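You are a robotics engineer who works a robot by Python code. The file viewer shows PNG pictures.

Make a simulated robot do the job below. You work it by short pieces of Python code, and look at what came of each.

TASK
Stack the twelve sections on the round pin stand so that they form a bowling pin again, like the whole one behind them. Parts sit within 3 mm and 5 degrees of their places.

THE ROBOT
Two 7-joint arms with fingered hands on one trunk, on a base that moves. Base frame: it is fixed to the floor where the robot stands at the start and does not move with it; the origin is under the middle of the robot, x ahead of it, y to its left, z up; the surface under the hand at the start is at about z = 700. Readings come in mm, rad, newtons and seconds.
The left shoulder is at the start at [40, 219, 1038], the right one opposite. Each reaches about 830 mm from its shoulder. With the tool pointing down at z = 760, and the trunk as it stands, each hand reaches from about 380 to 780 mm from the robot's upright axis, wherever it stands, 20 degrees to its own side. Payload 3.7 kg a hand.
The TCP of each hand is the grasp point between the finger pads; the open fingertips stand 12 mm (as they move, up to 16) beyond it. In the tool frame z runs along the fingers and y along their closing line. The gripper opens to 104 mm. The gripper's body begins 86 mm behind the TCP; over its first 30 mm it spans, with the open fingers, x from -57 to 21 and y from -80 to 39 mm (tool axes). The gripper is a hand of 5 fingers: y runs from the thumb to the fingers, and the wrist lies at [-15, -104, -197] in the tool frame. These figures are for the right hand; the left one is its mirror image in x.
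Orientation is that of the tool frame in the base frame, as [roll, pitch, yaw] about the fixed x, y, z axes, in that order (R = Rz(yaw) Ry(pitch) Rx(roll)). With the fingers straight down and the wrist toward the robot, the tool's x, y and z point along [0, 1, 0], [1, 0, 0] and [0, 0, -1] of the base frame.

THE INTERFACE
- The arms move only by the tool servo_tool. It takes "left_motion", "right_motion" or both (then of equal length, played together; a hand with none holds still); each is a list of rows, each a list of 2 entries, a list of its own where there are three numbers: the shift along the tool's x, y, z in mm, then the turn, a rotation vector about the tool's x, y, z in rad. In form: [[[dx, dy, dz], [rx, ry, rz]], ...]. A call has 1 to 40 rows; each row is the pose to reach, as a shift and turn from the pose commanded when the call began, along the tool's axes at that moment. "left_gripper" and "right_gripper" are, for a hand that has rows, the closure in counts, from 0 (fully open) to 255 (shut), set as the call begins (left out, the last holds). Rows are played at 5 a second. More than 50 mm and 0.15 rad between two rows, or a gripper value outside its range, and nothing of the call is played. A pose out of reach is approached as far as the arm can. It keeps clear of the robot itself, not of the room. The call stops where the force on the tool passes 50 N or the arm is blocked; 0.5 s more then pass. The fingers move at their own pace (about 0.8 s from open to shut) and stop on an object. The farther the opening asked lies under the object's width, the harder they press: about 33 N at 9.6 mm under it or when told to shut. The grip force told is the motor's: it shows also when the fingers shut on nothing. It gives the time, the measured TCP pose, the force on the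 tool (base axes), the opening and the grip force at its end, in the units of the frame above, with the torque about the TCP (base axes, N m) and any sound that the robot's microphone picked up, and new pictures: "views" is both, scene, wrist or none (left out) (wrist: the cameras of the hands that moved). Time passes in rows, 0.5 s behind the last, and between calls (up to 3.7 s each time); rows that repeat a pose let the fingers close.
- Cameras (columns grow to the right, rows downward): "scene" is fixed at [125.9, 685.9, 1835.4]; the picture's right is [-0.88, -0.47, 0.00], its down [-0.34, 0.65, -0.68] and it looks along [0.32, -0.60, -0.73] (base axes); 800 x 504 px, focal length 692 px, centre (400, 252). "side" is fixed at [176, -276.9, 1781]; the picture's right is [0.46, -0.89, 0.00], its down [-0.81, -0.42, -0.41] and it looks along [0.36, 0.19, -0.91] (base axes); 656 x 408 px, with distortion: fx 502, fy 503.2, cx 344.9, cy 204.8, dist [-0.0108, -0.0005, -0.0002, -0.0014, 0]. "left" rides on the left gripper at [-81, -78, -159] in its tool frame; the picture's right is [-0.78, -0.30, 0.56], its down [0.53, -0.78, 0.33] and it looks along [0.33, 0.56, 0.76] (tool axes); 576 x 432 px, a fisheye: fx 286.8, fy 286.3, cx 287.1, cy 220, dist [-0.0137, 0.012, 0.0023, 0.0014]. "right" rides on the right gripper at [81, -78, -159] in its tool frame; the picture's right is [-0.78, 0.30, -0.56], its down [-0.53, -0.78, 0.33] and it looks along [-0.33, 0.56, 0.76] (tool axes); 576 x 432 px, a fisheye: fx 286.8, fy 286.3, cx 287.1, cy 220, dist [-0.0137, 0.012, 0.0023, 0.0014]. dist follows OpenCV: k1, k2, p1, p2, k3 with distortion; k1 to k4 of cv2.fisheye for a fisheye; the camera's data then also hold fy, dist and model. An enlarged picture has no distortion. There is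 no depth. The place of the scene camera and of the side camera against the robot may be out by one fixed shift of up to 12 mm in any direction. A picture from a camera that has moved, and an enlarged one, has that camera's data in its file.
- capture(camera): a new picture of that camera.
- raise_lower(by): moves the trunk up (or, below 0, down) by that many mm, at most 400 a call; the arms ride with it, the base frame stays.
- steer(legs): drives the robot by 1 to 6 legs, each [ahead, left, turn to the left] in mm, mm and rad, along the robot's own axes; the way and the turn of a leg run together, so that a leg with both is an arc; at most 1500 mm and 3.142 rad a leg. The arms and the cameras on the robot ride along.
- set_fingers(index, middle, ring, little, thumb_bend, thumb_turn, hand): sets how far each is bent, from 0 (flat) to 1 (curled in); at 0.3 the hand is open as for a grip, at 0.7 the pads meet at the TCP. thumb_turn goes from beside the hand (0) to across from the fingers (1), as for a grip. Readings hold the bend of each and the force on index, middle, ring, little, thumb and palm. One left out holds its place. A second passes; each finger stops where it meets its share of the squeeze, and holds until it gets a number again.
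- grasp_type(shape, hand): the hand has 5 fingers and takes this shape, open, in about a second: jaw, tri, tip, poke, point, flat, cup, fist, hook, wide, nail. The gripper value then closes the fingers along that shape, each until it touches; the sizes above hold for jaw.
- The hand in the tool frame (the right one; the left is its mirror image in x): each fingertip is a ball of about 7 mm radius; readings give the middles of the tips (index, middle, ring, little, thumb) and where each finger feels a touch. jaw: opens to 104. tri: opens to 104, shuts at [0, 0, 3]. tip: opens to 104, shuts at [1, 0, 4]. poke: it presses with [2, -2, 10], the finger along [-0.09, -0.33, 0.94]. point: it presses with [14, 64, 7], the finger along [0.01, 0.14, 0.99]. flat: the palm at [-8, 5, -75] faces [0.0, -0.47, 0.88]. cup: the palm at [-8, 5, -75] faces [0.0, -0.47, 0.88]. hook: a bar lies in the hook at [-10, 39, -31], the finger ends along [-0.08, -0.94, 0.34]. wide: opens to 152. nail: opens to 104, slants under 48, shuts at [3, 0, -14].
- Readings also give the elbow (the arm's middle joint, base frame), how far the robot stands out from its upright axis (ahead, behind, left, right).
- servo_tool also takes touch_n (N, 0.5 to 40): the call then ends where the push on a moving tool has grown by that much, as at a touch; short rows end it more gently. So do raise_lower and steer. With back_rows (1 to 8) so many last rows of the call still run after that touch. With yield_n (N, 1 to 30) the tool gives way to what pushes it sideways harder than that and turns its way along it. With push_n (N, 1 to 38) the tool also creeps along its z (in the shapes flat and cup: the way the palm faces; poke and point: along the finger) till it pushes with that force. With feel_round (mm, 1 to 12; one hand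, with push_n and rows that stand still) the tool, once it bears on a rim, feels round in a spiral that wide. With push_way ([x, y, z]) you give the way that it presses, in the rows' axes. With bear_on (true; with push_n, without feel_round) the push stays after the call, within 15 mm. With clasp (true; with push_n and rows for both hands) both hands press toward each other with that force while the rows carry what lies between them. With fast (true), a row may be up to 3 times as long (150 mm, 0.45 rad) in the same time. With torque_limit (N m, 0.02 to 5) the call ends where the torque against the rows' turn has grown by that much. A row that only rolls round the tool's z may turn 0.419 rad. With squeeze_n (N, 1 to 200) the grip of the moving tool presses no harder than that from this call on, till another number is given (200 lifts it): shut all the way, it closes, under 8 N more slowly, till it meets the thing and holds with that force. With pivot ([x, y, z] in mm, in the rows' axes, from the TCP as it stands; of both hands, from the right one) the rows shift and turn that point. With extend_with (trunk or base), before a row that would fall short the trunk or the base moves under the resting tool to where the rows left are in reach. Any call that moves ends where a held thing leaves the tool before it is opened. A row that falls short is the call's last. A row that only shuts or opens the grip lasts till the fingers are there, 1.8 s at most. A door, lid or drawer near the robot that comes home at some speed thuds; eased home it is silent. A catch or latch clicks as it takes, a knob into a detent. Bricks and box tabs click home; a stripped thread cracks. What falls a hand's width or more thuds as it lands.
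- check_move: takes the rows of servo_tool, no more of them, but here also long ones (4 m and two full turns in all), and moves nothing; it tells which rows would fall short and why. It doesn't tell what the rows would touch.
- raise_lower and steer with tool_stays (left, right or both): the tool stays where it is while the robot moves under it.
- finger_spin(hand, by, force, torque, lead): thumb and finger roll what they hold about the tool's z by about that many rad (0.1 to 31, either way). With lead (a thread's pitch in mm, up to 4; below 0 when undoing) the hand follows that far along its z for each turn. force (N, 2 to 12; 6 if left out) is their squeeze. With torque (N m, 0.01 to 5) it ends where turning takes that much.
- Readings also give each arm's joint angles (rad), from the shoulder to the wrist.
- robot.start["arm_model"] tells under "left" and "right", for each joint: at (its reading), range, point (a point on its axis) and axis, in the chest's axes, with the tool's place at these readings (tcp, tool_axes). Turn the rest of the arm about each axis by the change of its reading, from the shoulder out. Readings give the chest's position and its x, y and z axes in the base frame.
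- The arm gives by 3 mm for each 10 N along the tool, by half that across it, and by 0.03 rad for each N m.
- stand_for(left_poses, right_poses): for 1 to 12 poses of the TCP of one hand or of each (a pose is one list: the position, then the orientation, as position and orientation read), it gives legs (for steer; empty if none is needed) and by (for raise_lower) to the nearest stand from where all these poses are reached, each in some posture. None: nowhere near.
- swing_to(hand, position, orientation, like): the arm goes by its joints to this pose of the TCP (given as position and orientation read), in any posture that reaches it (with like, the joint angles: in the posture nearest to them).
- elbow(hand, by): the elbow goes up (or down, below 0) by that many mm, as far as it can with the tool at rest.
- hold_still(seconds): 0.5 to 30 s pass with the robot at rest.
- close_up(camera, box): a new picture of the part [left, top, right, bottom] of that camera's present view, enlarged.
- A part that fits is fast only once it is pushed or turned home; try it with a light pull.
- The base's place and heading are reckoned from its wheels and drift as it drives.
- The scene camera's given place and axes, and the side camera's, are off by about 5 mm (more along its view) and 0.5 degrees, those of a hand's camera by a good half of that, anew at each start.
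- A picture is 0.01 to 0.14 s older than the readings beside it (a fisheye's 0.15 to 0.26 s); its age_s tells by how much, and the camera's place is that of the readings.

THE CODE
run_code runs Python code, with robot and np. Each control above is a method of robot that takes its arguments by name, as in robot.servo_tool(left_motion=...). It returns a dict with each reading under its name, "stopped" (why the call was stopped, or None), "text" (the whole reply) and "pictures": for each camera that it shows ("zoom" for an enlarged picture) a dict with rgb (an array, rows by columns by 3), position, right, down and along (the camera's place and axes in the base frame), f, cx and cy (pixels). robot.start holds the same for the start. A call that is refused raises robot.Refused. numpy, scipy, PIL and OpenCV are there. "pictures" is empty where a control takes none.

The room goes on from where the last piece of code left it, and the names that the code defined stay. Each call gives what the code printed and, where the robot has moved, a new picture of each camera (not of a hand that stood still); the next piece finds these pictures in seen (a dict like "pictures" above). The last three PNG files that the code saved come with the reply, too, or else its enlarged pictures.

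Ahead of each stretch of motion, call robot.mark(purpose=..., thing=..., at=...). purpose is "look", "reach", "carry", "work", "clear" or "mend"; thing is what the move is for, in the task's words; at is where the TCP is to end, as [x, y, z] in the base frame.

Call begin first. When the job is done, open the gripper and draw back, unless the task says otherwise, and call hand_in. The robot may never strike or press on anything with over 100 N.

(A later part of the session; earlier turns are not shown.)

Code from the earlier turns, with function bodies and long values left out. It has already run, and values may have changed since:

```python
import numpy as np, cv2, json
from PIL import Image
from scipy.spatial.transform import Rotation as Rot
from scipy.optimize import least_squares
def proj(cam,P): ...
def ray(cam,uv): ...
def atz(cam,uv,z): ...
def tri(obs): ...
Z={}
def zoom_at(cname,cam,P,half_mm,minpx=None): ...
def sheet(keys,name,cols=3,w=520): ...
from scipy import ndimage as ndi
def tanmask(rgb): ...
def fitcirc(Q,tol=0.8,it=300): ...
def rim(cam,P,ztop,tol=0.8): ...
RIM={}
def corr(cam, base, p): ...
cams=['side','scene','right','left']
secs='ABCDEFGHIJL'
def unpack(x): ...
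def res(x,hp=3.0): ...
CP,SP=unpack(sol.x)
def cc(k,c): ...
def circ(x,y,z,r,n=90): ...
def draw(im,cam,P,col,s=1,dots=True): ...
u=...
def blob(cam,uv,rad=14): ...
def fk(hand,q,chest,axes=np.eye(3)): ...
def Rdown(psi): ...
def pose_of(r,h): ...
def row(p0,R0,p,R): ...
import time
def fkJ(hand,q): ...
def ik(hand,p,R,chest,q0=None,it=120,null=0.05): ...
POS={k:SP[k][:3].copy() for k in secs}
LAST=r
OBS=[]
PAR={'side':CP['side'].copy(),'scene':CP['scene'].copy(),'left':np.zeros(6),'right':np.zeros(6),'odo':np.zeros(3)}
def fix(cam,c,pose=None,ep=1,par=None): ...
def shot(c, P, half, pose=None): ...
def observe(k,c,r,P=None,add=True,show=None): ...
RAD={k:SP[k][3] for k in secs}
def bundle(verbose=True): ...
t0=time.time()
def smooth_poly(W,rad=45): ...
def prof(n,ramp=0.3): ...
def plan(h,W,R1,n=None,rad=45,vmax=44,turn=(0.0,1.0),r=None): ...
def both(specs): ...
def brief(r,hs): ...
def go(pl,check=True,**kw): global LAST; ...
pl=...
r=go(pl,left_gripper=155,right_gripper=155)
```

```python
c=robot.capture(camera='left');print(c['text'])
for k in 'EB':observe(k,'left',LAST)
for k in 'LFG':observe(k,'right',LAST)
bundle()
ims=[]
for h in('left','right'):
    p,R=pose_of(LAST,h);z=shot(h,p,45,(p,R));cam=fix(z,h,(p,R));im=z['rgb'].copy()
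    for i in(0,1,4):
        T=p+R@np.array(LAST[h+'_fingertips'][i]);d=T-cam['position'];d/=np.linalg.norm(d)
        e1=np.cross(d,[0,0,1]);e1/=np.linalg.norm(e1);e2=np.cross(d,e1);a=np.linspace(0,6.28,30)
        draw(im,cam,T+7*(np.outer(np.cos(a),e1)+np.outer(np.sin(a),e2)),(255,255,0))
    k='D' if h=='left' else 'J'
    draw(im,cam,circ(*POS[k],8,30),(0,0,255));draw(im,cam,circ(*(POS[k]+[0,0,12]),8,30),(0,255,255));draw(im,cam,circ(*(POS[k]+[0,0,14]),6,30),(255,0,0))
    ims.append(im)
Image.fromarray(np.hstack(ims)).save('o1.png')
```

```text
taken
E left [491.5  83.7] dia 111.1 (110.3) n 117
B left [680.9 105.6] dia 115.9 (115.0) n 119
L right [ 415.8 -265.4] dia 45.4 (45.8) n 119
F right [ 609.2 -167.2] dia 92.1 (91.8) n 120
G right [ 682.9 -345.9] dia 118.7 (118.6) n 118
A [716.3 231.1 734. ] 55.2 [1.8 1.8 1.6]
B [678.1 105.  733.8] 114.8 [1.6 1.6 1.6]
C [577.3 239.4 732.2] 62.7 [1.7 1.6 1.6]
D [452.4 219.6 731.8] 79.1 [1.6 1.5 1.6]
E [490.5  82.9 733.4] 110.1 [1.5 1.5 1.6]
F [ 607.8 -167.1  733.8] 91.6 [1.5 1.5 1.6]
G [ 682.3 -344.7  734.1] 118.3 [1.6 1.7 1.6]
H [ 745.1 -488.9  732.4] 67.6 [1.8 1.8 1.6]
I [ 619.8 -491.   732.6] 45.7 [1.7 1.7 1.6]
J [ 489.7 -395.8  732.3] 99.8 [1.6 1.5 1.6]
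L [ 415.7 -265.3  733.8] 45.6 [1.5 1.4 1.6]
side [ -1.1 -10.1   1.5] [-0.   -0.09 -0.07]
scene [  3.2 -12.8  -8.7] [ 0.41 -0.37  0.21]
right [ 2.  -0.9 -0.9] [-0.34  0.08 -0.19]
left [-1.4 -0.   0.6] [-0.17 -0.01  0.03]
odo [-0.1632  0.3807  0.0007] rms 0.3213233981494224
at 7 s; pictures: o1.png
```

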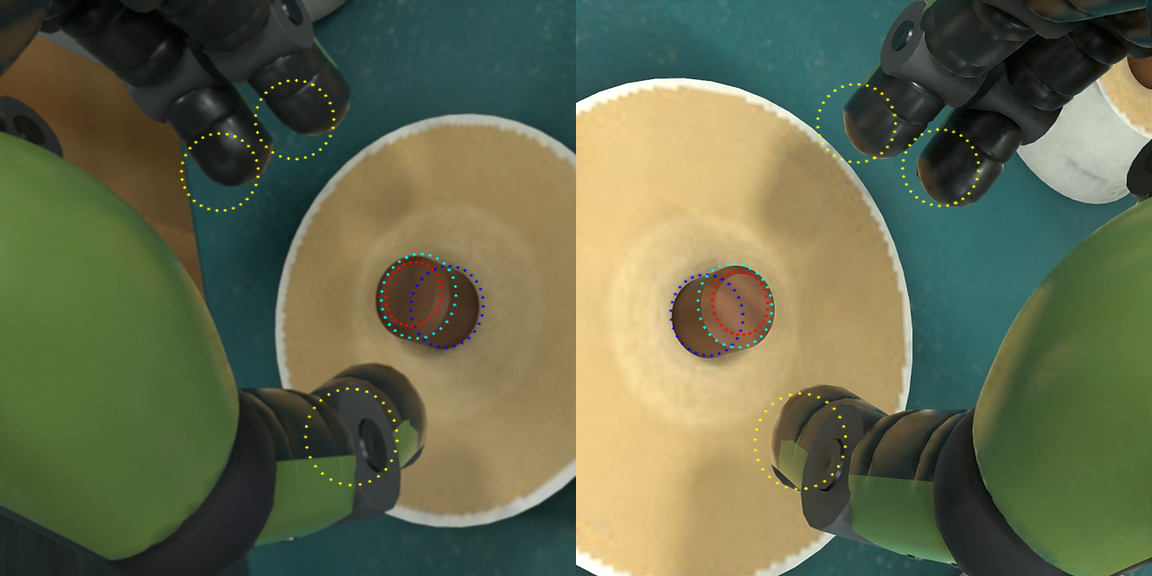

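```python
TZ={};ims=[]
for h in('left','right'):
    p,R=pose_of(LAST,h);rowi=[]
    for i in(0,1,4):
        T=p+R@np.array(LAST[h+'_fingertips'][i])
        z=shot(h,T,22,(p,R));TZ[(h,i)]=z;cam=fix(z,h,(p,R));im=np.clip(255*(z['rgb']/255.)**0.6,0,255).astype(np.uint8)
        print(h,i,im.shape,'pred',proj(cam,T).round(0),'r7 px',round(7*z['f']/((T-cam['position'])@cam['along']),1))
        for g in range(0,576,50):
            cv2.line(im,(g,0),(g,8),(255,255,0),1);cv2.line(im,(0,g),(8,g),(255,255,0),1)
        pad=np.zeros((576,576,3),np.uint8);pad[:im.shape[0],:im.shape[1]]=im[:576,:576];rowi.append(pad)
    Image.fromarray(np.hstack(rowi)).save('t_%s.png'%h)
```

```text
left 0 (576, 576, 3) pred [[288. 285.]] r7 px 72.7
left 1 (576, 576, 3) pred [[289. 285.]] r7 px 70.9
left 4 (576, 576, 3) pred [[282. 271.]] r7 px 83.4
right 0 (576, 576, 3) pred [[288. 288.]] r7 px 72.2
right 1 (576, 576, 3) pred [[285. 285.]] r7 px 70.3
right 4 (576, 576, 3) pred [[296. 275.]] r7 px 83.8
at 7 s; pictures: t_left.png, t_right.png
```

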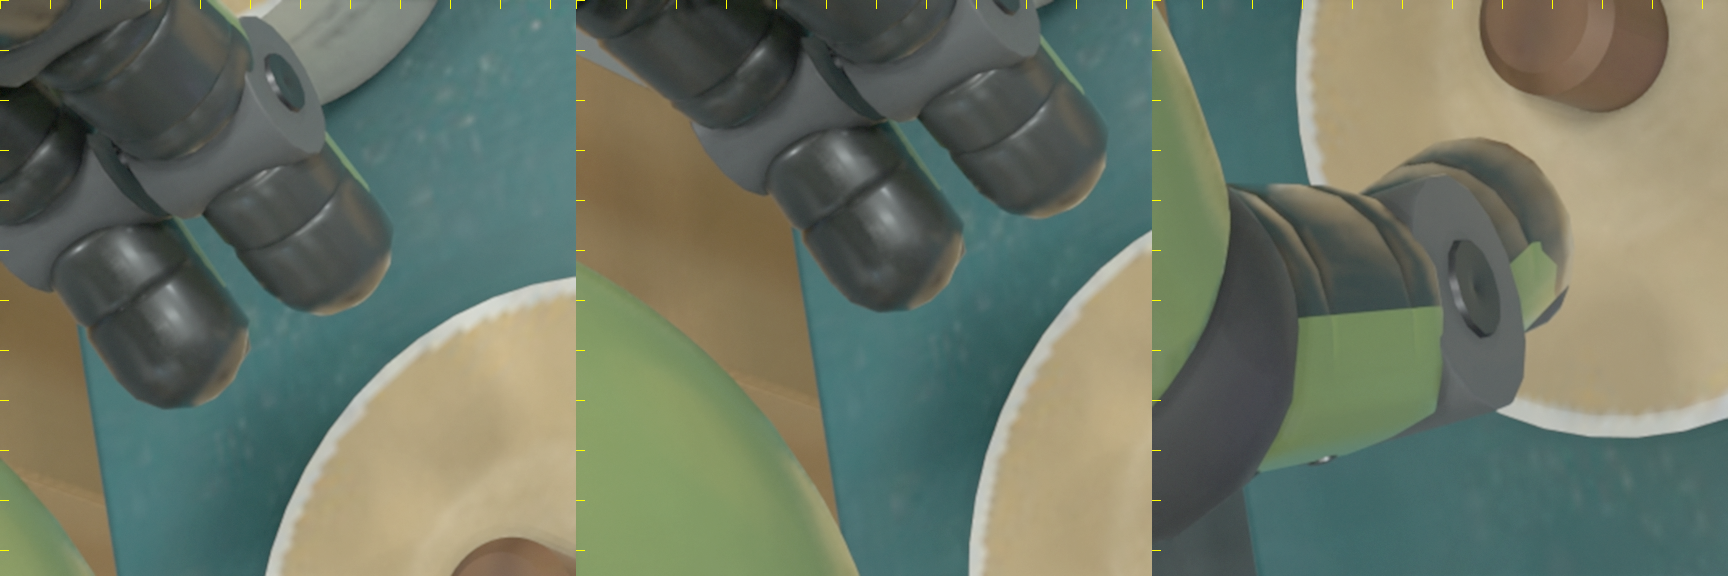

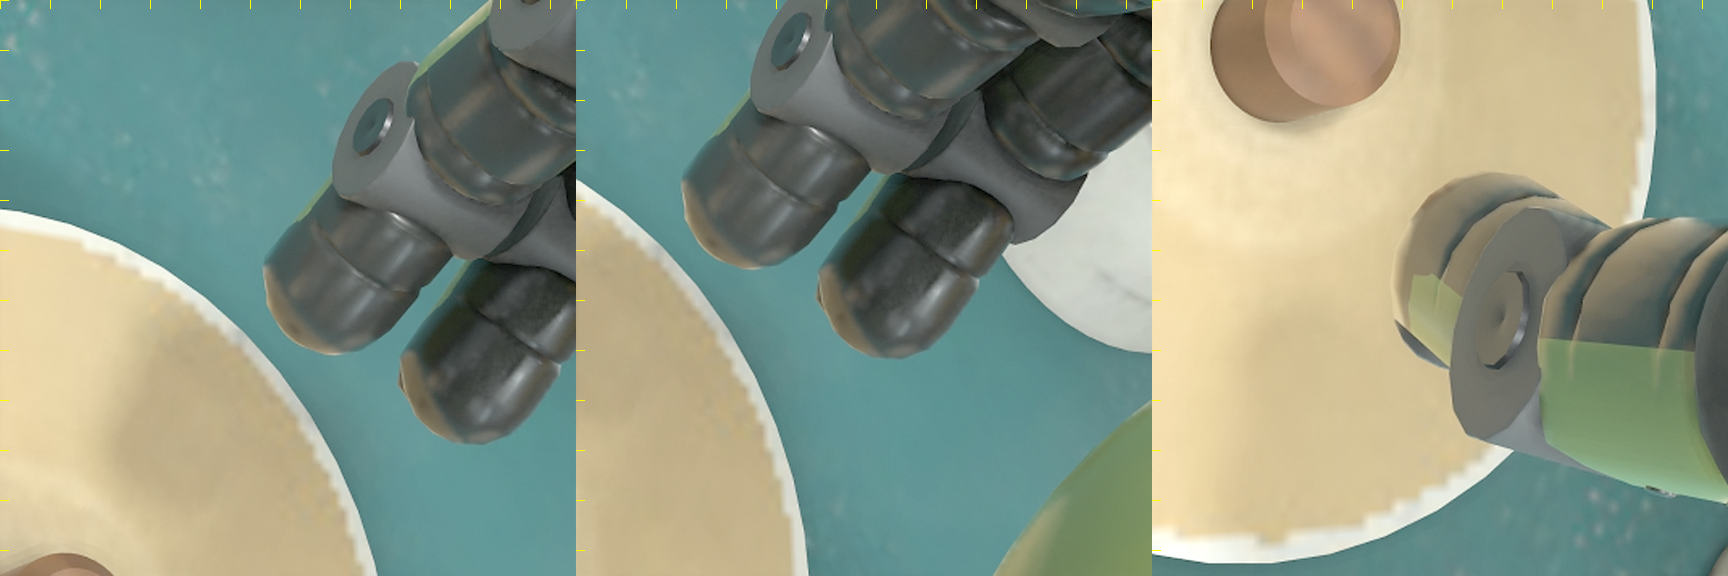

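```python
TIPOBS=[]
for h,uvs in(('left',[(320,243),(315,240),(326,235)]),('right',[(336,283),(316,287),(332,269)])):
    p,R=pose_of(LAST,h);sg=1 if h=='right' else -1
    for i,uv,T in zip((0,1,4),uvs,([8.8,26.6,4.5],[-9.1,26.7,3.6],[0,-28.4,3.0])):
        TIPOBS.append((h,{k:v for k,v in TZ[(h,i)].items() if k!='rgb'},(p,R),np.array(T)*[sg,1,1],np.array(uv,float)))
HELD=[]
def bundle(verbose=True):
    ks=sorted({o['k'] for o in OBS})
    grp=sorted({(o['c'],tuple(o['pose'][0].round(0))) for o in OBS if o['pose'] is not None})
    gi={g:i for i,g in enumerate(grp)};n0=30+4*len(ks)
    for o in OBS:o['cam']={kk:v for kk,v in o['cam'].items() if kk!='rgb'}
    def un(x):
        par={c:x[6*i:6*i+6] for i,c in enumerate(cams)};par['odo']=x[24:27];par['vis']=x[27:30]
        return par,{k:x[30+4*i:34+4*i] for i,k in enumerate(ks)},x[n0:].reshape(-1,6)
    def f(x):
        par,sp,g=un(x);out=[]
        for o in OBS:
            cam=fix(o['cam'],o['c'],o['pose'],o['ep'],par)
            if o['pose'] is not None: cam=corr(cam,None,g[gi[(o['c'],tuple(o['pose'][0].round(0)))]])
            s=sp[o['k']];Q=atz(cam,o['pts'],s[2])[:,:2]
            out.append((np.linalg.norm(Q-s[:2],axis=1)-s[3])/0.25*np.sqrt(8/40))
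        for h,z,(p,R),T,uv in TIPOBS:
            cam=fix(z,h,(p,R),1,par);sg=1 if h=='right' else -1
            out.append((proj(cam,p+R@(T+par['vis']*[sg,1,1]))[0]-uv)/7.0)
        out.append(par['vis']/1.0)
        for c in cams:
            fx=c in('side','scene')
            out.append(par[c][:3]/(9 if fx else 2.5));out.append(par[c][3:]/np.radians(0.5 if fx else 0.3))
        out.append(par['odo']/[5,5,0.01])
        out.append((g/[.6,.6,.6,.002,.002,.002]).ravel())
        zs=np.array([sp[k][2] for k in ks if k in secs]);out.append((zs-zs.mean())/0.7)
        if ZT is not None: out.append([(zs.mean()-ZT)/0.6])
        return np.concatenate(out)
    x0=np.r_[np.concatenate([PAR[c] for c in cams]),PAR['odo'],PAR.get('vis',np.zeros(3)),np.concatenate([np.r_[POS[k],RAD[k]] for k in ks]),np.zeros(6*len(grp))]
    s=least_squares(f,x0,x_scale='jac',max_nfev=8)
    par,sp,g=un(s.x);PAR.update({k:v.copy() for k,v in par.items()})
    sd=np.sqrt(np.diag(np.linalg.inv(s.jac.T@s.jac)))
    for i,k in enumerate(ks):
        POS[k]=sp[k][:3].copy();RAD[k]=sp[k][3]
        if verbose:print(k,POS[k].round(1),round(2*RAD[k],1),sd[30+4*i:33+4*i].round(1))
    if verbose:
        for c in cams:print(c,PAR[c][:3].round(1),np.degrees(PAR[c][3:]).round(2))
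        print('odo',PAR['odo'].round(4),'vis',PAR['vis'].round(1),'rms',np.sqrt(np.mean(s.fun**2)))
ZT=None
bundle()
observe('D','left',LAST,add=False);observe('J','right',LAST,add=False)
for h,z,(p,R),T,uv in TIPOBS:print(h,(proj(fix(z,h,(p,R)),p+R@T)[0]-uv).round(0))
```

```text
A [715.4 235.1 733. ] 55.3 [1.4 0.9 1.5]
B [677.2 109.  732.7] 114.8 [1.3 0.7 1.5]
C [576.3 243.5 731.2] 62.7 [1.2 0.9 1.5]
D [451.4 223.6 730.7] 79.1 [1.2 0.9 1.5]
E [489.5  86.9 732.3] 110.2 [1.1 0.6 1.5]
F [ 606.8 -163.2  732.7] 91.6 [1.2 0.5 1.5]
G [ 681.3 -340.9  733.1] 118.4 [1.3 0.7 1.5]
H [ 744.1 -485.2  731.4] 67.6 [1.4 1.  1.5]
I [ 618.8 -487.2  731.5] 45.7 [1.3 0.9 1.5]
J [ 488.6 -392.   731.2] 99.9 [1.2 0.7 1.5]
L [ 414.7 -261.4  732.7] 45.6 [1.1 0.6 1.5]
side [-2.3 -6.4  0.8] [ 0.01 -0.09 -0.07]
scene [ 2.1 -8.6 -9.2] [ 0.42 -0.37  0.21]
right [ 5.7 -2.   0.1] [-0.32  0.1  -0.19]
left [ 2.6 -0.8  1.4] [-0.18  0.01  0.03]
odo [-0.2845  0.3393  0.0008] vis [ 0.9  0.3 -0.3] rms 0.32282994460109116
D left [451.2 224.5] dia 79.3 (79.1) n 101
J right [ 487.9 -392.3] dia 99.7 (99.9) n 108
left [-3. 11.]
left [-7.  9.]
left [-8.  7.]
right [-6. 12.]
right [ 0. 11.]
right [12.  6.]
at 7 s; pictures: 128_zoom.png, 130_zoom.png
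```

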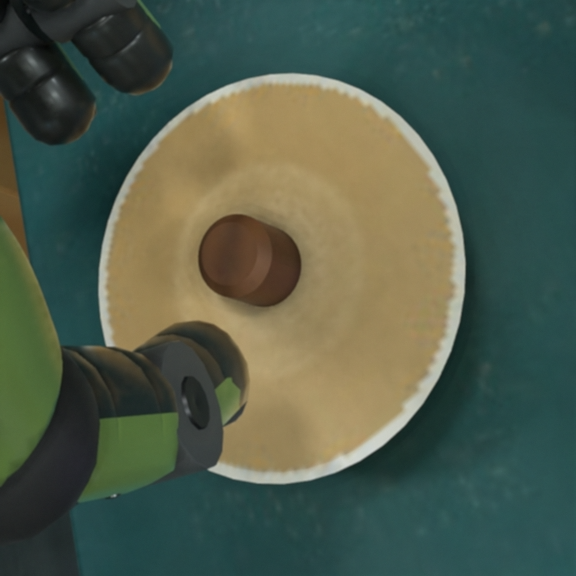

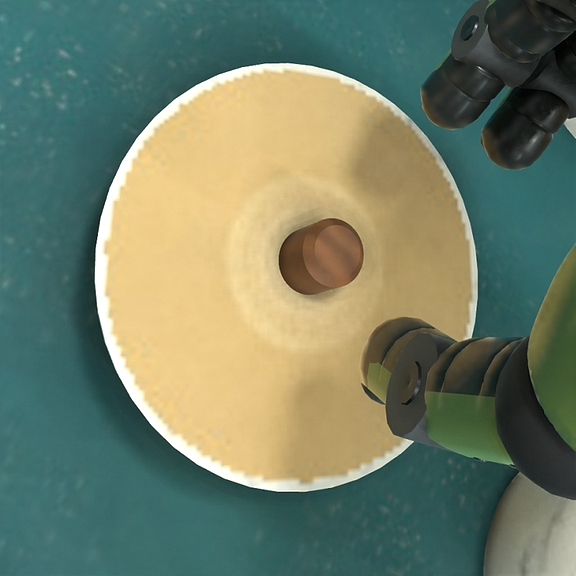

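```python
def line(h,pts,R1=None):
    p0,R0=pose_of(LAST,h);R1=R0 if R1 is None else R1
    return {h:dict(rows=[row(p0,R0,p,R1) for p in pts])}
x,y=451.2,224.3
zs=[779,772,765,758,752,748.5,747,746,745,744,743,742,741,740]
robot.mark(purpose='reach',thing='bottom section, by its peg',at=[x,y,744])
r=go(line('left',[[x,y,z] for z in zs],Rdown(0.1)),left_gripper=178,touch_n=2.0,views='wrist')
print(r['text'])
```

```text
t 10.1 stopped stopped in row 13 (left hand): the force on the tool changed by as much as was asked; the commanded pose now lies on the row's line, as far along as the tool got
left [455.1 222.8 742.3] psi 0.099 z [-0.    -0.003] F [-0.2, 0.0, 0.0] M [0.01, 0.02, 0.0] open 30.4 grip 0.0 [0.0, 0.1, 0.0, 0.0, 0.0, 0.0]
   tips [-9.2, 23.7, 3.9] [8.7, 22.8, 4.0] [-0.5, -23.4, 2.8] elbow [144.4, 428.3, 992.3] q [0.771, 1.403, -1.096, 2.25, 0.689, -1.065, 1.138]
chest [50.0, -100.3, 1038.7] []
clock: 10.1
left_position: [455.1, 222.8, 742.3]
left_orientation: [-3.141, 0.003, 1.67]
left_wrist_force: [-0.2, 0.0, 0.0]
left_moment: [0.01, 0.02, 0.0]
left_opening: 30.4
left_finger_force: 0.0
left_shape: tri
left_bend: [0.58, 0.58, 0.95, 0.96, 0.59, 1.0]
left_finger forces: [0.0, 0.1, 0.0, 0.0, 0.0, 0.0]
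left_fingertips: [[-9.2, 23.7, 3.9], [8.7, 22.8, 4.0], [25.1, -6.6, -55.2], [36.2, -8.5, -61.3], [-0.5, -23.4, 2.8]]
left_joint angles: [0.771, 1.403, -1.096, 2.25, 0.689, -1.065, 1.138]
left_elbow: [144.4, 428.3, 992.3]
right_position: [489.5, -398.7, 785.8]
right_orientation: [-3.139, -0.001, 1.575]
right_wrist_force: [-0.3, -0.3, -0.1]
right_moment: [0.03, 0.0, 0.0]
right_opening: 40.9
right_finger_force: 0.1
right_shape: tri
right_bend: [0.55, 0.55, 0.95, 0.96, 0.55, 1.0]
right_finger forces: [0.0, 0.0, 0.0, 0.0, 0.0, 0.1]
right_fingertips: [[9.1, 26.4, 4.4], [-9.3, 27.4, 2.9], [-25.3, -7.1, -54.4], [-36.9, -7.6, -61.2], [-0.1, -28.7, 3.1]]
right_joint angles: [0.883, 1.295, -1.005, 2.192, -2.279, 1.176, -2.199]
right_elbow: [177.1, -620.7, 981.5]
left joints allow a turn about the tool's z of: [3.84, -1.92]
trunk travel left (down, up): [-276.0, 195.0]
robot x, y, heading: [44.7, -102.7, 0.005]
stands out: [504.0, 409.0, 599.0, 592.0]
chest position: [50.0, -100.3, 1038.7]
chest axes: [[1.0, 0.0032, -0.0003], [-0.0032, 1.0, -0.0001], [0.0003, 0.0001, 1.0]]
stopped in row 13 (left hand): the force on the tool changed by as much as was asked; the commanded pose now lies on the row's line, as far along as the tool got
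at 10 s; pictures: scene, left, side
```

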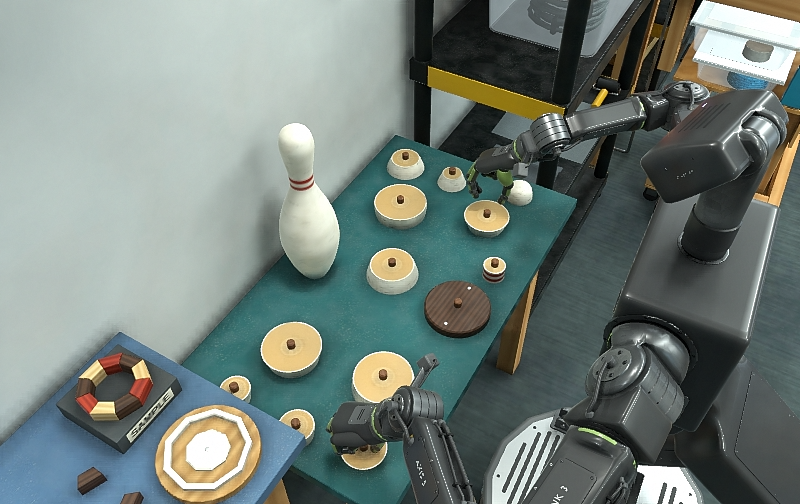

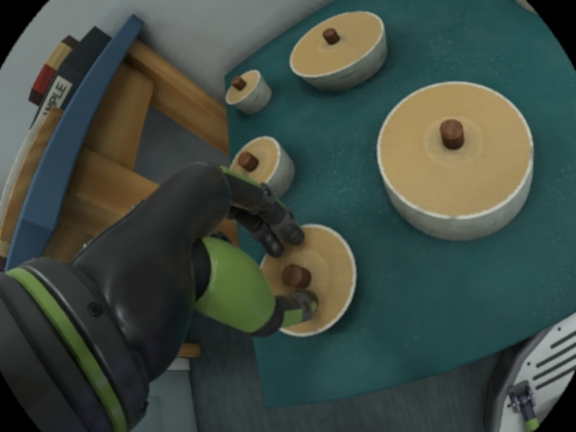

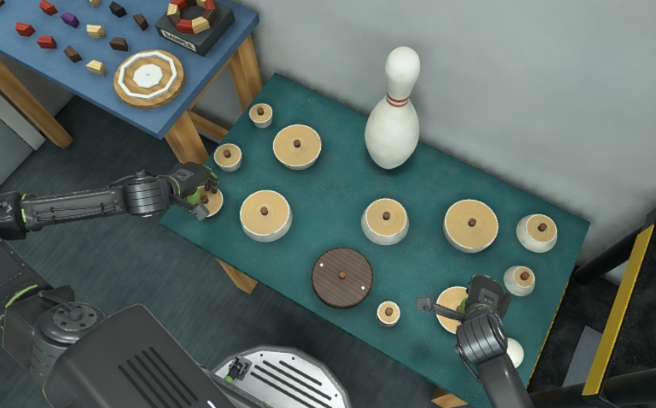

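```python
for h,z,(p,R),T,uv in TIPOBS[::3]:print(h,(R.T@(z['position']-p)).round(2))
p,R=pose_of(LAST,'left');c=robot.capture(camera='left')['pictures']['left'];print((R.T@(c['position']-p)).round(2))
observe('D','left',LAST,show='a.png',add=False);observe('E','left',LAST,add=False);observe('B','left',LAST,add=False)
def fkcheck(r,h):
    pts,t,Rt=fk(h,r[h+'_joint angles'],np.array(r['chest position']),r['chest axes']);return (t-r[h+'_position']).round(1)
print(fkcheck(LAST,'left'),fkcheck(LAST,'right'),fkcheck(robot.start,'left'),fkcheck(robot.start,'right'))
```

```text
left [ -81.7   -78.62 -158.11]
right [  82.09  -77.77 -158.92]
[ -81.28  -77.78 -158.51]
D left [451.2 223.6] dia 79.0 (79.1) n 66
E left [488.9  87.3] dia 109.6 (110.2) n 120
B left [675.5 109.1] dia 114.2 (114.8) n 119
[-0.5  0.6  1.2] [-0.4  1.2  1.2] [-1.3 -0.   1.1] [-2.   0.7  0.4]
at 10 s; pictures: a.png
```

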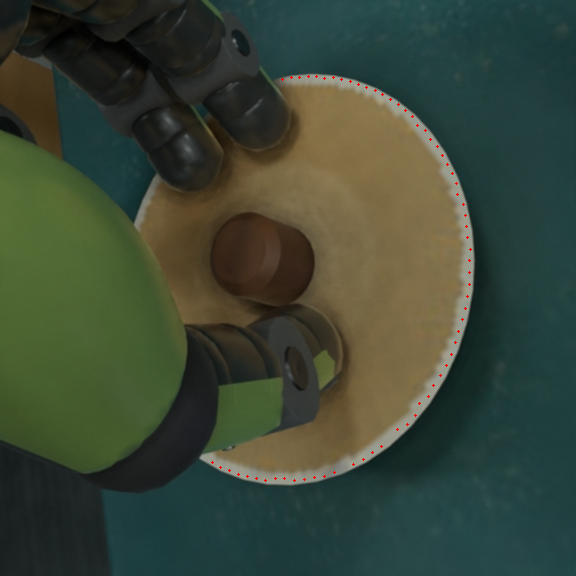

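```python
robot.mark(purpose='reach',thing='bottom section, by its peg',at=[450,223.5,743])
r=go(line('left',[[452.5,223.2,743.0],[450,223.5,743.0]],Rdown(0.1)),check=False)
r=go(line('left',[pose_of(LAST,'left')[0]]*2),check=False,left_gripper=255,squeeze_n=20)
print(r['text'])
observe('D','left',LAST,show='a.png',add=False)
```

```text
t 10.9 stopped None
left [449.8 224.5 742.5] psi 0.098 z [-0.001  0.007] F [-0.1, -0.2, 0.0] M [0.02, 0.0, 0.0] open 30.6 grip 0.0 [0.0, 0.0, 0.0, 0.1, 0.4, 0.0]
   tips [-9.2, 23.7, 3.9] [8.7, 22.8, 4.0] [-0.5, -23.4, 2.8] elbow [139.7, 429.4, 999.6] q [0.763, 1.417, -1.098, 2.269, 0.672, -1.065, 1.15]
chest [49.9, -100.3, 1038.7] ['left_touch: [-, -, -, -, [-3.6, -27.0, 12.1]]']
t 12.4 stopped None
left [450.  224.4 742.9] psi 0.098 z [-0.001  0.007] F [-0.7, 0.0, 0.5] M [0.04, -0.05, -0.01] open 5.0 grip 14.4 [8.4, 7.3, 0.0, 0.0, 14.0, 0.0]
   tips [-8.5, 8.7, 5.1] [8.6, 9.8, 4.8] [1.1, -12.7, 2.8] elbow [139.7, 429.4, 999.6] q [0.763, 1.417, -1.098, 2.267, 0.675, -1.065, 1.148]
chest [49.9, -100.4, 1038.7] ['left_touch: [[-6.6, 6.1, 4.7], [6.6, 7.5, 5.2], -, -, [0.8, -7.2, 2.9]]']
clock: 12.4
left_position: [450.0, 224.4, 742.9]
left_orientation: [-3.141, -0.007, 1.669]
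left_wrist_force: [-0.7, 0.0, 0.5]
left_mean force: [-0.16, -0.02, 0.06]
left_moment: [0.04, -0.05, -0.01]
left_opening: 5.0
left_finger_force: 14.4
left_shape: tri
left_bend: [0.67, 0.68, 0.97, 0.98, 0.67, 1.0]
left_finger forces: [8.4, 7.3, 0.0, 0.0, 14.0, 0.0]
left_fingertips: [[-8.5, 8.7, 5.1], [8.6, 9.8, 4.8], [24.9, -6.5, -57.4], [36.2, -8.0, -63.7], [1.1, -12.7, 2.8]]
left_touch: [[-6.6, 6.1, 4.7], [6.6, 7.5, 5.2], -, -, [0.8, -7.2, 2.9]]
left_joint angles: [0.763, 1.417, -1.098, 2.267, 0.675, -1.065, 1.148]
left_elbow: [139.7, 429.4, 999.6]
right_position: [489.4, -398.7, 785.8]
right_orientation: [-3.139, -0.001, 1.575]
right_wrist_force: [-0.1, 0.6, -0.2]
right_mean force: [-0.01, -0.11, -0.1]
right_moment: [-0.03, -0.02, 0.0]
right_opening: 40.9
right_finger_force: 0.1
right_shape: tri
right_bend: [0.55, 0.55, 0.95, 0.96, 0.55, 1.0]
right_finger forces: [0.0, 0.1, 0.1, 0.1, 0.0, 0.0]
right_fingertips: [[9.1, 26.4, 4.4], [-9.3, 27.4, 2.9], [-25.3, -7.1, -54.4], [-36.9, -7.6, -61.2], [-0.1, -28.7, 3.1]]
right_joint angles: [0.883, 1.295, -1.005, 2.192, -2.279, 1.176, -2.199]
right_elbow: [177.1, -620.7, 981.5]
left joints allow a turn about the tool's z of: [3.84, -1.92]
trunk travel left (down, up): [-276.0, 195.0]
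robot x, y, heading: [44.7, -102.7, 0.005]
stands out: [504.0, 409.0, 599.0, 592.0]
chest position: [49.9, -100.4, 1038.7]
chest axes: [[1.0, 0.0032, -0.0002], [-0.0032, 1.0, 0.0], [0.0002, 0.0, 1.0]]
D left [452.1 224.6] dia 79.2 (79.1) n 73
at 12 s; pictures: scene, left, side, a.png
```

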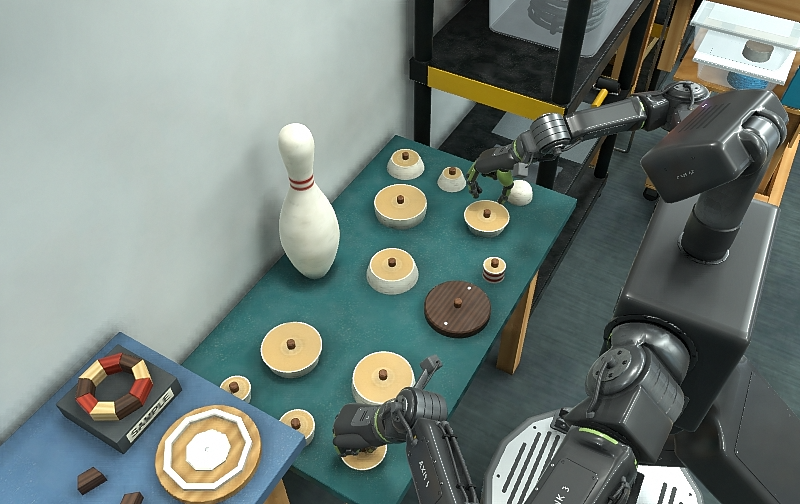

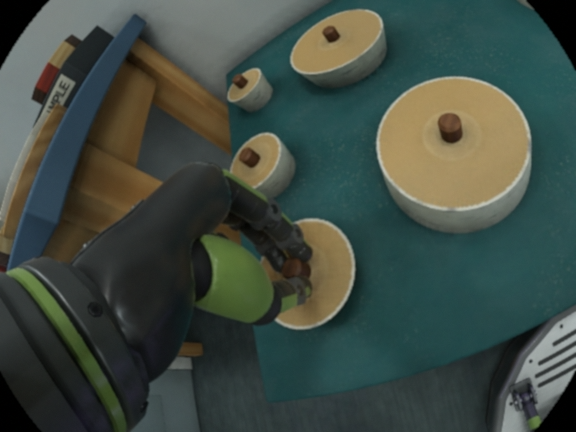

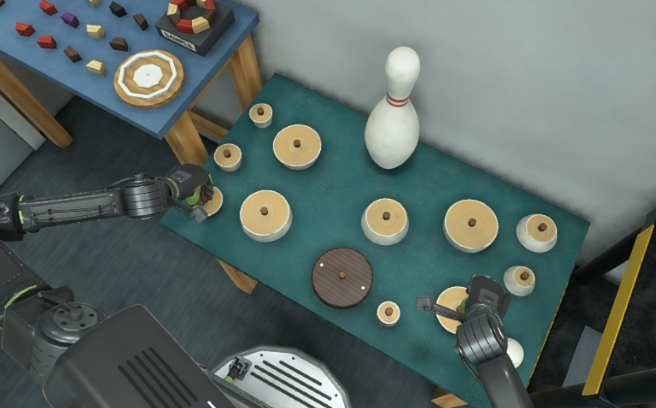

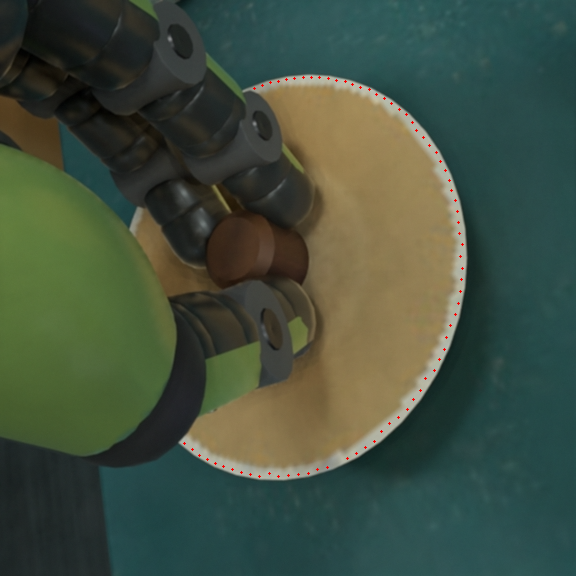

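```python
CMD={'left':(np.array([450.0,224.0,742.9]),Rdown(0.099)),'right':(np.array([490.6,-396,783.]),Rdown(0.0))}
def plan(h,W,R1,n=None,rad=45,vmax=44,turn=(0.0,1.0),tail=1):
    p0,R0=CMD[h]
    C=smooth_poly([p0]+list(W),rad);L=np.r_[0,np.cumsum(np.linalg.norm(np.diff(C,axis=0),axis=1))]
    rv=Rot.from_matrix(R0.T@R1).as_rotvec()
    for m in ([n] if n else range(3,41)):
        s=prof(m);P=np.stack([np.interp(s*L[-1],L,C[:,i]) for i in range(3)],1)
        u=np.clip((s-turn[0])/(turn[1]-turn[0]),0,1)
        if np.linalg.norm(np.diff(np.vstack([p0,P]),axis=0),axis=1).max()<=vmax and np.diff(np.r_[0,u]).max()*np.linalg.norm(rv)<=0.13:break
    Rs=[R0@Rot.from_rotvec(rv*x).as_matrix() for x in u]
    return dict(rows=[row(p0,R0,p,R) for p,R in zip(P,Rs)],P=P,R=Rs)
def prof(n,up=0.28,dn=0.42):
    t=np.linspace(0,1,400);v=np.minimum(1,np.minimum(t/up,(1-t)/dn));v=np.sin(v*np.pi/2)**1.6+0.02
    s=np.r_[0,np.cumsum((v[1:]+v[:-1])/2)];s/=s[-1];return np.interp(np.arange(1,n+1)/n,t,s)
def line(h,pts,R1=None):
    p0,R0=CMD[h];R1=R0 if R1 is None else R1
    return {h:dict(rows=[row(p0,R0,p,R1) for p in pts],P=np.array(pts,float),R=[R1]*len(pts))}
def go(pl,check=True,**kw):
    global LAST
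    a={h+'_motion':p['rows'] for h,p in pl.items()}
    if check:
        c=robot.check_move(**a)
        if 'every row is in reach' not in c['text']: print(c['text']);raise RuntimeError('reach')
    LAST=robot.servo_tool(**a,**kw)
    for h,p in pl.items():
        if LAST['stopped'] is None: CMD[h]=(np.array(p['P'][-1]),p['R'][-1])
        else:
            m=pose_of(LAST,h)[0];Q=np.vstack([CMD[h][0],p['P']]);best=None
            for i in range(len(Q)-1):
                d=Q[i+1]-Q[i];t=np.clip((m-Q[i])@d/max(d@d,1e-9),0,1);q=Q[i]+t*d
                if best is None or np.linalg.norm(q-m)<best[0]:best=(np.linalg.norm(q-m),q,p['R'][i])
            CMD[h]=(best[1],best[2])
    brief(LAST,pl.keys())
    for h in pl:print('  meas-cmd',h,(pose_of(LAST,h)[0]-CMD[h][0]).round(1))
    return LAST
def brief(r,hs):
    print('t',r['clock'],'stopped',r['stopped'])
    for h in hs:
        p,R=pose_of(r,h)
        print(h,p,'psi %.3f'%np.arctan2(R[1,1],R[0,1]),'z',R[:2,2].round(3),'F',r.get(h+'_mean force',r[h+'_wrist_force']),'M',r[h+'_moment'],'open',r[h+'_opening'],'grip',r[h+'_finger_force'],r[h+'_finger forces'])
        print('   touch',r.get(h+'_touch'),'elbow',r[h+'_elbow'],'q',r[h+'_joint angles'])
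    print('chest',r['chest position'],[l for l in r['text'].split('\n') if any(w in l.lower() for w in('sound','heard','short','thud','click','slip','left the'))])
# stand from the start pictures with the new calibration
k1=576/320
f0=lambda c:fix(Z[('S',c)],c,pose_of(robot.start,c) if c in('left','right') else None,0)
zr,zl,zs_,zc=f0('right'),f0('left'),f0('side'),f0('scene')
d1=tri([(zr,blob(zr,((1098-960)*k1,(358-243)*k1))),(zl,blob(zl,((422-320)*k1,(927-729)*k1),20)),(zs_,blob(zs_,((1321-1200)*1.64,(688-608)*1.64)))])
d2=tri([(zr,blob(zr,((1216-960)*k1,(420-243)*k1))),(zl,blob(zl,((616-320)*k1,(847-729)*k1),22)),(zc,blob(zc,((647-400)*2,(683-608)*2)))])
DOT=[d1[0],d2[0]];ST=(d1[0]+d2[0])/2;print(DOT,ST)
def aim(xy,psi,off=(0,1.4)):
    return np.array(xy[:2])-(Rdown(psi)@np.r_[off[0],off[1],0])[:2]
t=aim(ST,-0.45)
pl={'left':plan('left',[[450,224,815],[t[0],t[1],815],[t[0],t[1],786]],Rdown(-0.45),rad=50,turn=(0.08,0.93))}
print(len(pl['left']['rows']),t)
robot.mark(purpose='carry',thing='bottom section to the pin stand',at=[t[0],t[1],763])
r=go(pl)
```

```text
[array([443.53956653, -85.32307057, 722.31747799]), array([ 439.71821349, -188.78236288,  721.99820893])] [ 441.62889001 -137.05271672  722.15784346]
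15 [ 440.36826407 -136.44376498]
t 16.6 stopped None
left [ 440.5 -136.9  784.5] psi -0.445 z [0.001 0.005] F [0.2, -0.1, -0.5] M [-0.02, -0.03, -0.01] open 5.0 grip 19.6 [15.8, 13.6, 0.1, 0.2, 20.7, 0.0]
   touch [[-5.0, 6.9, 4.6], [5.9, 6.8, 6.3], None, None, [0.2, -6.7, 4.2]] elbow [362.1, 202.3, 896.9] q [1.075, 0.326, -1.302, 2.124, 0.6, -1.628, 1.108]
chest [50.1, -101.2, 1038.4] []
  meas-cmd left [ 0.1 -0.5 -1.5]
at 17 s; pictures: scene, left, side
```

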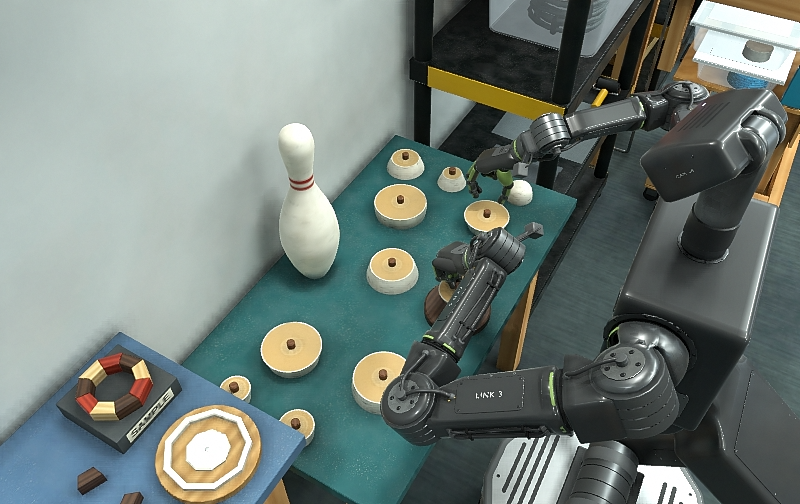

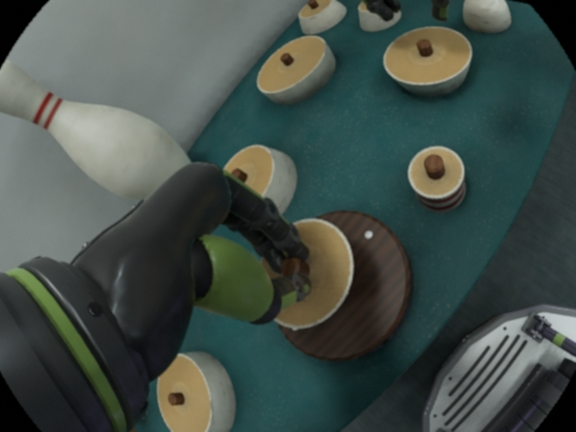

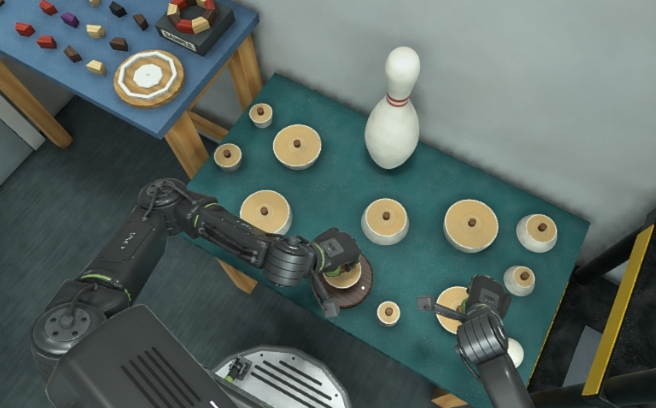

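```python
def circle3(cam,pts,r,C0,tiltprior=0.06,zprior=None):
    def f(x):
        n=np.array([x[3],x[4],1.]);n/=np.linalg.norm(n);d=ray(cam,pts)
        t=((x[:3]-cam['position'])@n)/(d@n);Q=cam['position']+d*t[:,None]
        o=[(np.linalg.norm(Q-x[:3],axis=1)-r)/0.1*np.sqrt(12/len(pts)),x[3:]/tiltprior]
        if zprior is not None:o.append([(x[2]-zprior[0])/zprior[1]])
        return np.concatenate(o)
    s=least_squares(f,np.r_[C0,0,0],loss='soft_l1');sd=np.sqrt(np.diag(np.linalg.inv(s.jac.T@s.jac)))
    return s.x,sd
def held(k,h,show='a.png',face=12.2,zsd=0.7):
    p,R=pose_of(LAST,h);C0=p+R@[0,1.4,face]
    z=shot(h,C0+[0,0,-8],RAD[k]+22,(p,R));cam=fix(z,h,(p,R))
    o=rim(cam,C0,C0[2]);x,sd=circle3(cam,o[2],RAD[k],np.r_[o[0],C0[2]],zprior=(C0[2],zsd))
    n=np.array([x[3],x[4],1.]);n/=np.linalg.norm(n);B=x[:3]-31.3*n
    print('held',k,'flat fit',o[0].round(1),round(2*o[1],1),'(%.1f)'%(2*RAD[k]),'n',len(o[2]),'| top',x[:3].round(1),'tilt',x[3:].round(3),'sd',sd.round(3),'in tool',(R.T@(x[:3]-p)).round(1),'bottom',B.round(1))
    im=z['rgb'].copy()
    for u in o[2]:cv2.circle(im,(int(u[0]),int(u[1])),1,(255,0,0),-1)
    if show:Image.fromarray(im).save(show)
    return x,B,cam
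x,B,cam=held('D','left')
p,R=pose_of(LAST,'left')
z=shot('left',ST,85,(p,R));cam=fix(z,'left',(p,R));im=np.clip(255*(z['rgb']/255.)**0.7,0,255).astype(np.uint8)
u=proj(cam,DOT[1])[0];ub=blob(cam,u,22);print('dot',u,ub,atz(cam,ub,722),atz(cam,ub,720))
draw(im,cam,circ(ST[0],ST[1],721,65,90),(255,0,0));draw(im,cam,circ(ST[0],ST[1],699.3,67.5,90),(0,255,0))
Image.fromarray(im).save('b.png')
pr=pose_of(LAST,'right');z=shot('right',ST+[0,0,20],85,pr);camr=fix(z,'right',pr);im=z['rgb'].copy()
draw(im,camr,circ(ST[0],ST[1],721,65,90),(255,0,0));draw(im,camr,circ(*x[:3],RAD['D'],60),(0,0,255));draw(im,camr,circ(*B,26,60),(0,255,255))
u=proj(camr,DOT[1])[0];ur=blob(camr,u,22);print(tri([(cam,ub),(camr,ur)]))
Image.fromarray(im).save('c.png')
```

```text
Traceback (most recent call last):
  File "code21", line 21, in <module>
    x,B,cam=held('D','left')
            ~~~~^^^^^^^^^^^^
  File "code21", line 14, in held
    o=rim(cam,C0,C0[2]);x,sd=circle3(cam,o[2],RAD[k],np.r_[o[0],C0[2]],zprior=(C0[2],zsd))
                                         ~^^^
TypeError: 'NoneType' object is not subscriptable
at 17 s; pictures: 150_zoom.png
```

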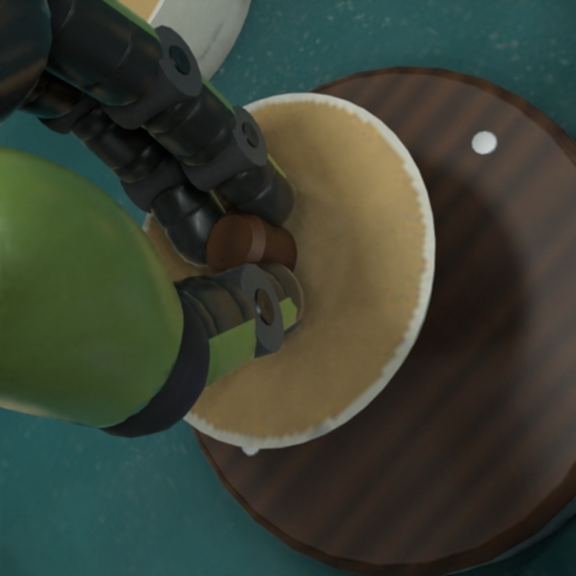

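```python
def rim2(cam,C,r,win=5.0):
    rgb=cam['rgb'];H,W=rgb.shape[:2]
    G=cv2.GaussianBlur(rgb.astype(np.float32),(0,0),0.8);cc_=np.array(C[:2],float);rr=r
    for it,w in enumerate((win,2.5)):
        a=np.linspace(0,2*np.pi,160,endpoint=False);rs=np.arange(rr-w-3,rr+w,0.1);pts=[]
        for t in a:
            u=proj(cam,np.c_[cc_[0]+rs*np.cos(t),cc_[1]+rs*np.sin(t),np.full(len(rs),C[2])])
            if u.min()<1 or u[:,0].max()>W-2 or u[:,1].max()>H-2:continue
            c=np.stack([ndi.map_coordinates(G[...,j],[u[:,1],u[:,0]],order=1) for j in range(3)],1)
            tan=(c[:,0]>c[:,1]*1.07)&(c[:,1]>c[:,2]*1.15)&(c[:,0]>70)
            # first tan -> white step
            v=c[:,2];cand=None
            for i in range(22,len(v)-8):
                if v[i]==v[max(0,i-8):i+9].max() and tan[i-22:i-16].all() and v[i]>v[i-20]*1.3 and c[i,0]<v[i]*1.2:cand=i;break
            if cand is not None:pts.append(u[cand])
        pts=np.array(pts)
        if len(pts)<15:return None
        Q=atz(cam,pts,C[2])[:,:2];cc_,rr,inl=fitcirc(Q,0.6)
    return cc_,rr,pts[inl]
def held(k,h,show='a.png',face=12.2,zsd=0.7):
    p,R=pose_of(LAST,h);C0=p+R@[0,1.4,face]
    z=shot(h,C0+[0,0,-8],RAD[k]+22,(p,R));cam=fix(z,h,(p,R))
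    o=rim2(cam,C0,RAD[k]);x,sd=circle3(cam,o[2],RAD[k],np.r_[o[0],C0[2]],zprior=(C0[2],zsd))
    n=np.array([x[3],x[4],1.]);n/=np.linalg.norm(n);B=x[:3]-31.3*n
    print('held',k,'flat fit',o[0].round(1),round(2*o[1],1),'(%.1f)'%(2*RAD[k]),'n',len(o[2]),'| top',x[:3].round(1),'tilt',x[3:].round(3),'sd',sd.round(3),'in tool',(R.T@(x[:3]-p)).round(1),'bottom',B.round(1))
    im=z['rgb'].copy()
    for u in o[2]:cv2.circle(im,(int(u[0]),int(u[1])),1,(255,0,0),-1)
    if show:Image.fromarray(im).save(show)
    return x,B,cam
x,B,cam=held('D','left')
p,R=pose_of(LAST,'left')
z=shot('left',ST,85,(p,R));cam=fix(z,'left',(p,R));im=np.clip(255*(z['rgb']/255.)**0.7,0,255).astype(np.uint8)
u=proj(cam,DOT[1])[0];ub=blob(cam,u,22);print('dot',u,ub,atz(cam,ub,722),atz(cam,ub,720))
draw(im,cam,circ(ST[0],ST[1],721,65,90),(255,0,0));draw(im,cam,circ(ST[0],ST[1],699.3,67.5,90),(0,255,0))
Image.fromarray(im).save('b.png')
pr=pose_of(LAST,'right');z=shot('right',ST+[0,0,20],85,pr);camr=fix(z,'right',pr);im=z['rgb'].copy()
draw(im,camr,circ(ST[0],ST[1],721,65,90),(255,0,0));draw(im,camr,circ(*x[:3],RAD['D'],60),(0,0,255));draw(im,camr,circ(*B,26,60),(0,255,255))
u=proj(camr,DOT[1])[0];ur=blob(camr,u,22);print(tri([(cam,ub),(camr,ur)]))
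Image.fromarray(im).save('c.png')
```

```text
held D flat fit [ 440.1 -138.1] 77.2 (79.1) n 75 | top [ 441.9 -137.4  769.1] tilt [ 0.039 -0.012] sd [0.153 0.062 0.282 0.006 0.007] in tool [ 0.1  1.6 15.4] bottom [ 440.7 -137.1  737.9]
dot [354.68915222 126.20229138] (np.float64(358.50545454545454), np.float64(128.5090909090909)) [[ 438.12795204 -188.81694413  722.        ]] [[ 439.08416217 -188.94655367  720.        ]]
(array([ 439.92453248, -189.28044565,  717.45038306]), [array([1.3, 0.2]), array([ 0.1, -0.6])])
at 17 s; pictures: a.png, b.png, c.png
```

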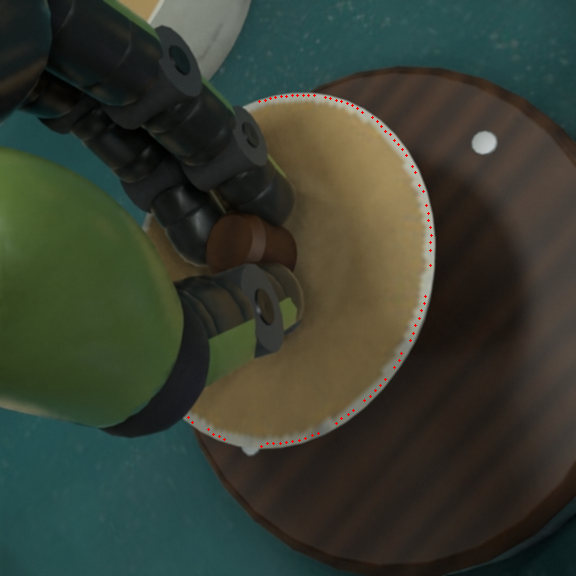

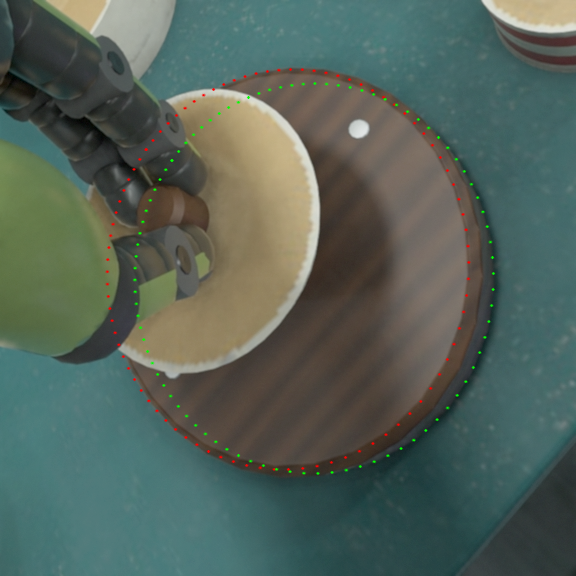

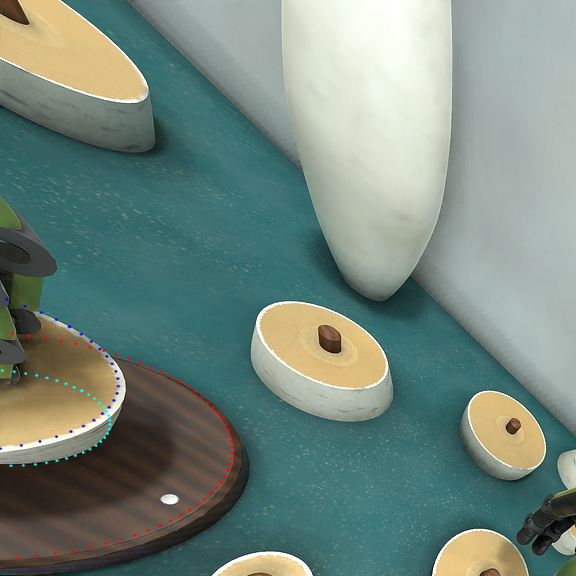

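```python
import glob,os
fs=sorted(glob.glob('*_zoom.png'));print(fs[-14:])
for f in fs[-14:]:
    im=Image.open(f);print(f,im.size,str(im.info)[:200])
p,R=pose_of(LAST,'left')
for k in 'LJE':
    z=shot('left',POS[k],RAD[k]+14,(p,R));cam=fix(z,'left',(p,R))
    o=rim2(cam,POS[k],RAD[k]);o1=rim(cam,POS[k],POS[k][2])
    print(k,POS[k].round(1),round(2*RAD[k],1),None if o is None else (o[0].round(1),round(2*o[1],1),len(o[2])),None if o1 is None else (o1[0].round(1),round(2*o1[1],1),len(o1[2])))
z=shot('left',p+R@[0,1.4,8],28,(p,R));cam=fix(z,'left',(p,R));im=np.clip(255*(z['rgb']/255.)**0.6,0,255).astype(np.uint8)
for dz,col in((12.2,(0,255,0)),(15.4,(255,0,0))):
    C=p+R@[0,1.5,dz];draw(im,cam,circ(*C,8,40),col);draw(im,cam,circ(*(C+[0,0,14]),6,40),col)
Image.fromarray(im).save('a.png')
```

```text
[]
L [ 414.7 -261.4  732.7] 45.6 (array([ 413.5, -260.2]), np.float64(45.0), 76) (array([ 413.5, -260.2]), np.float64(45.2), 117)
J [ 488.6 -392.   731.2] 99.9 (array([ 486.4, -389.5]), np.float64(98.6), 151) (array([ 486.5, -389.4]), np.float64(98.6), 115)
E [489.5  86.9 732.3] 110.2 (array([488. ,  83.5]), np.float64(108.5), 118) (array([488. ,  83.5]), np.float64(108.5), 97)
at 17 s; pictures: a.png
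```

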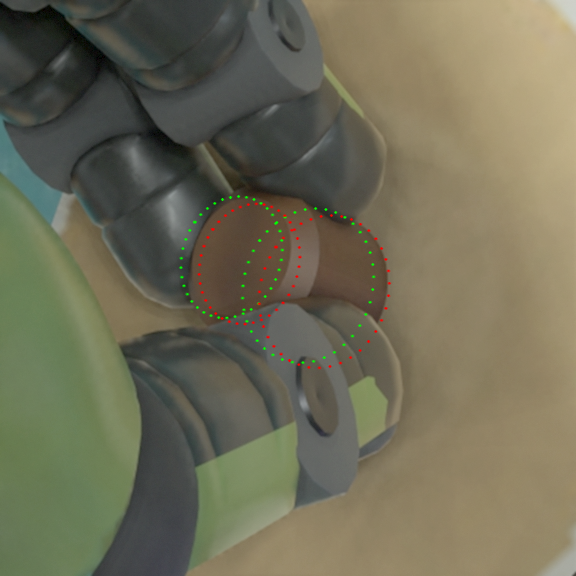

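```python
c0=CMD['left'][0].copy();x,y=c0[0]+0.4,c0[1]-0.1
dz=np.cumsum([2.5,2.5,2,2,2.5,3,3,2,1.5,1.5,1.2,1.2,1.2,1.2])
robot.mark(purpose='carry',thing='bottom section onto the peg of the pin stand',at=[x,y,763])
r=go(line('left',[[x,y,c0[2]-d] for d in dz]),check=False,touch_n=3.0)
x_,B,cam=held('D','left',face=14,zsd=2)
```

```text
t 19.5 stopped stopped in row 12 (left hand): the force on the tool changed by as much as was asked; the commanded pose now lies on the row's line, as far along as the tool got
left [ 441.3 -137.6  763.5] psi -0.446 z [0.001 0.004] F [-0.8, 0.0, 0.3] M [-0.02, -0.01, -0.02] open 5.1 grip 19.8 [15.8, 14.4, 0.0, 0.0, 21.2, 0.1]
   touch [[-4.4, 7.2, 4.2], [6.3, 6.9, 6.8], None, None, [0.6, -7.4, 4.3]] elbow [353.5, 207.8, 890.4] q [1.049, 0.34, -1.344, 2.103, 0.557, -1.576, 1.114]
chest [48.5, -101.6, 1039.4] []
  meas-cmd left [ 0.5 -1.1  0. ]
held D flat fit [ 444.1 -134. ] 80.0 (79.1) n 78 | top [ 442.2 -134.7  751.7] tilt [0.041 0.012] sd [0.146 0.063 0.262 0.007 0.006] in tool [ 3.  -0.5 11.8] bottom [ 440.9 -135.1  720.4]
at 20 s; pictures: scene, left, side, a.png
```

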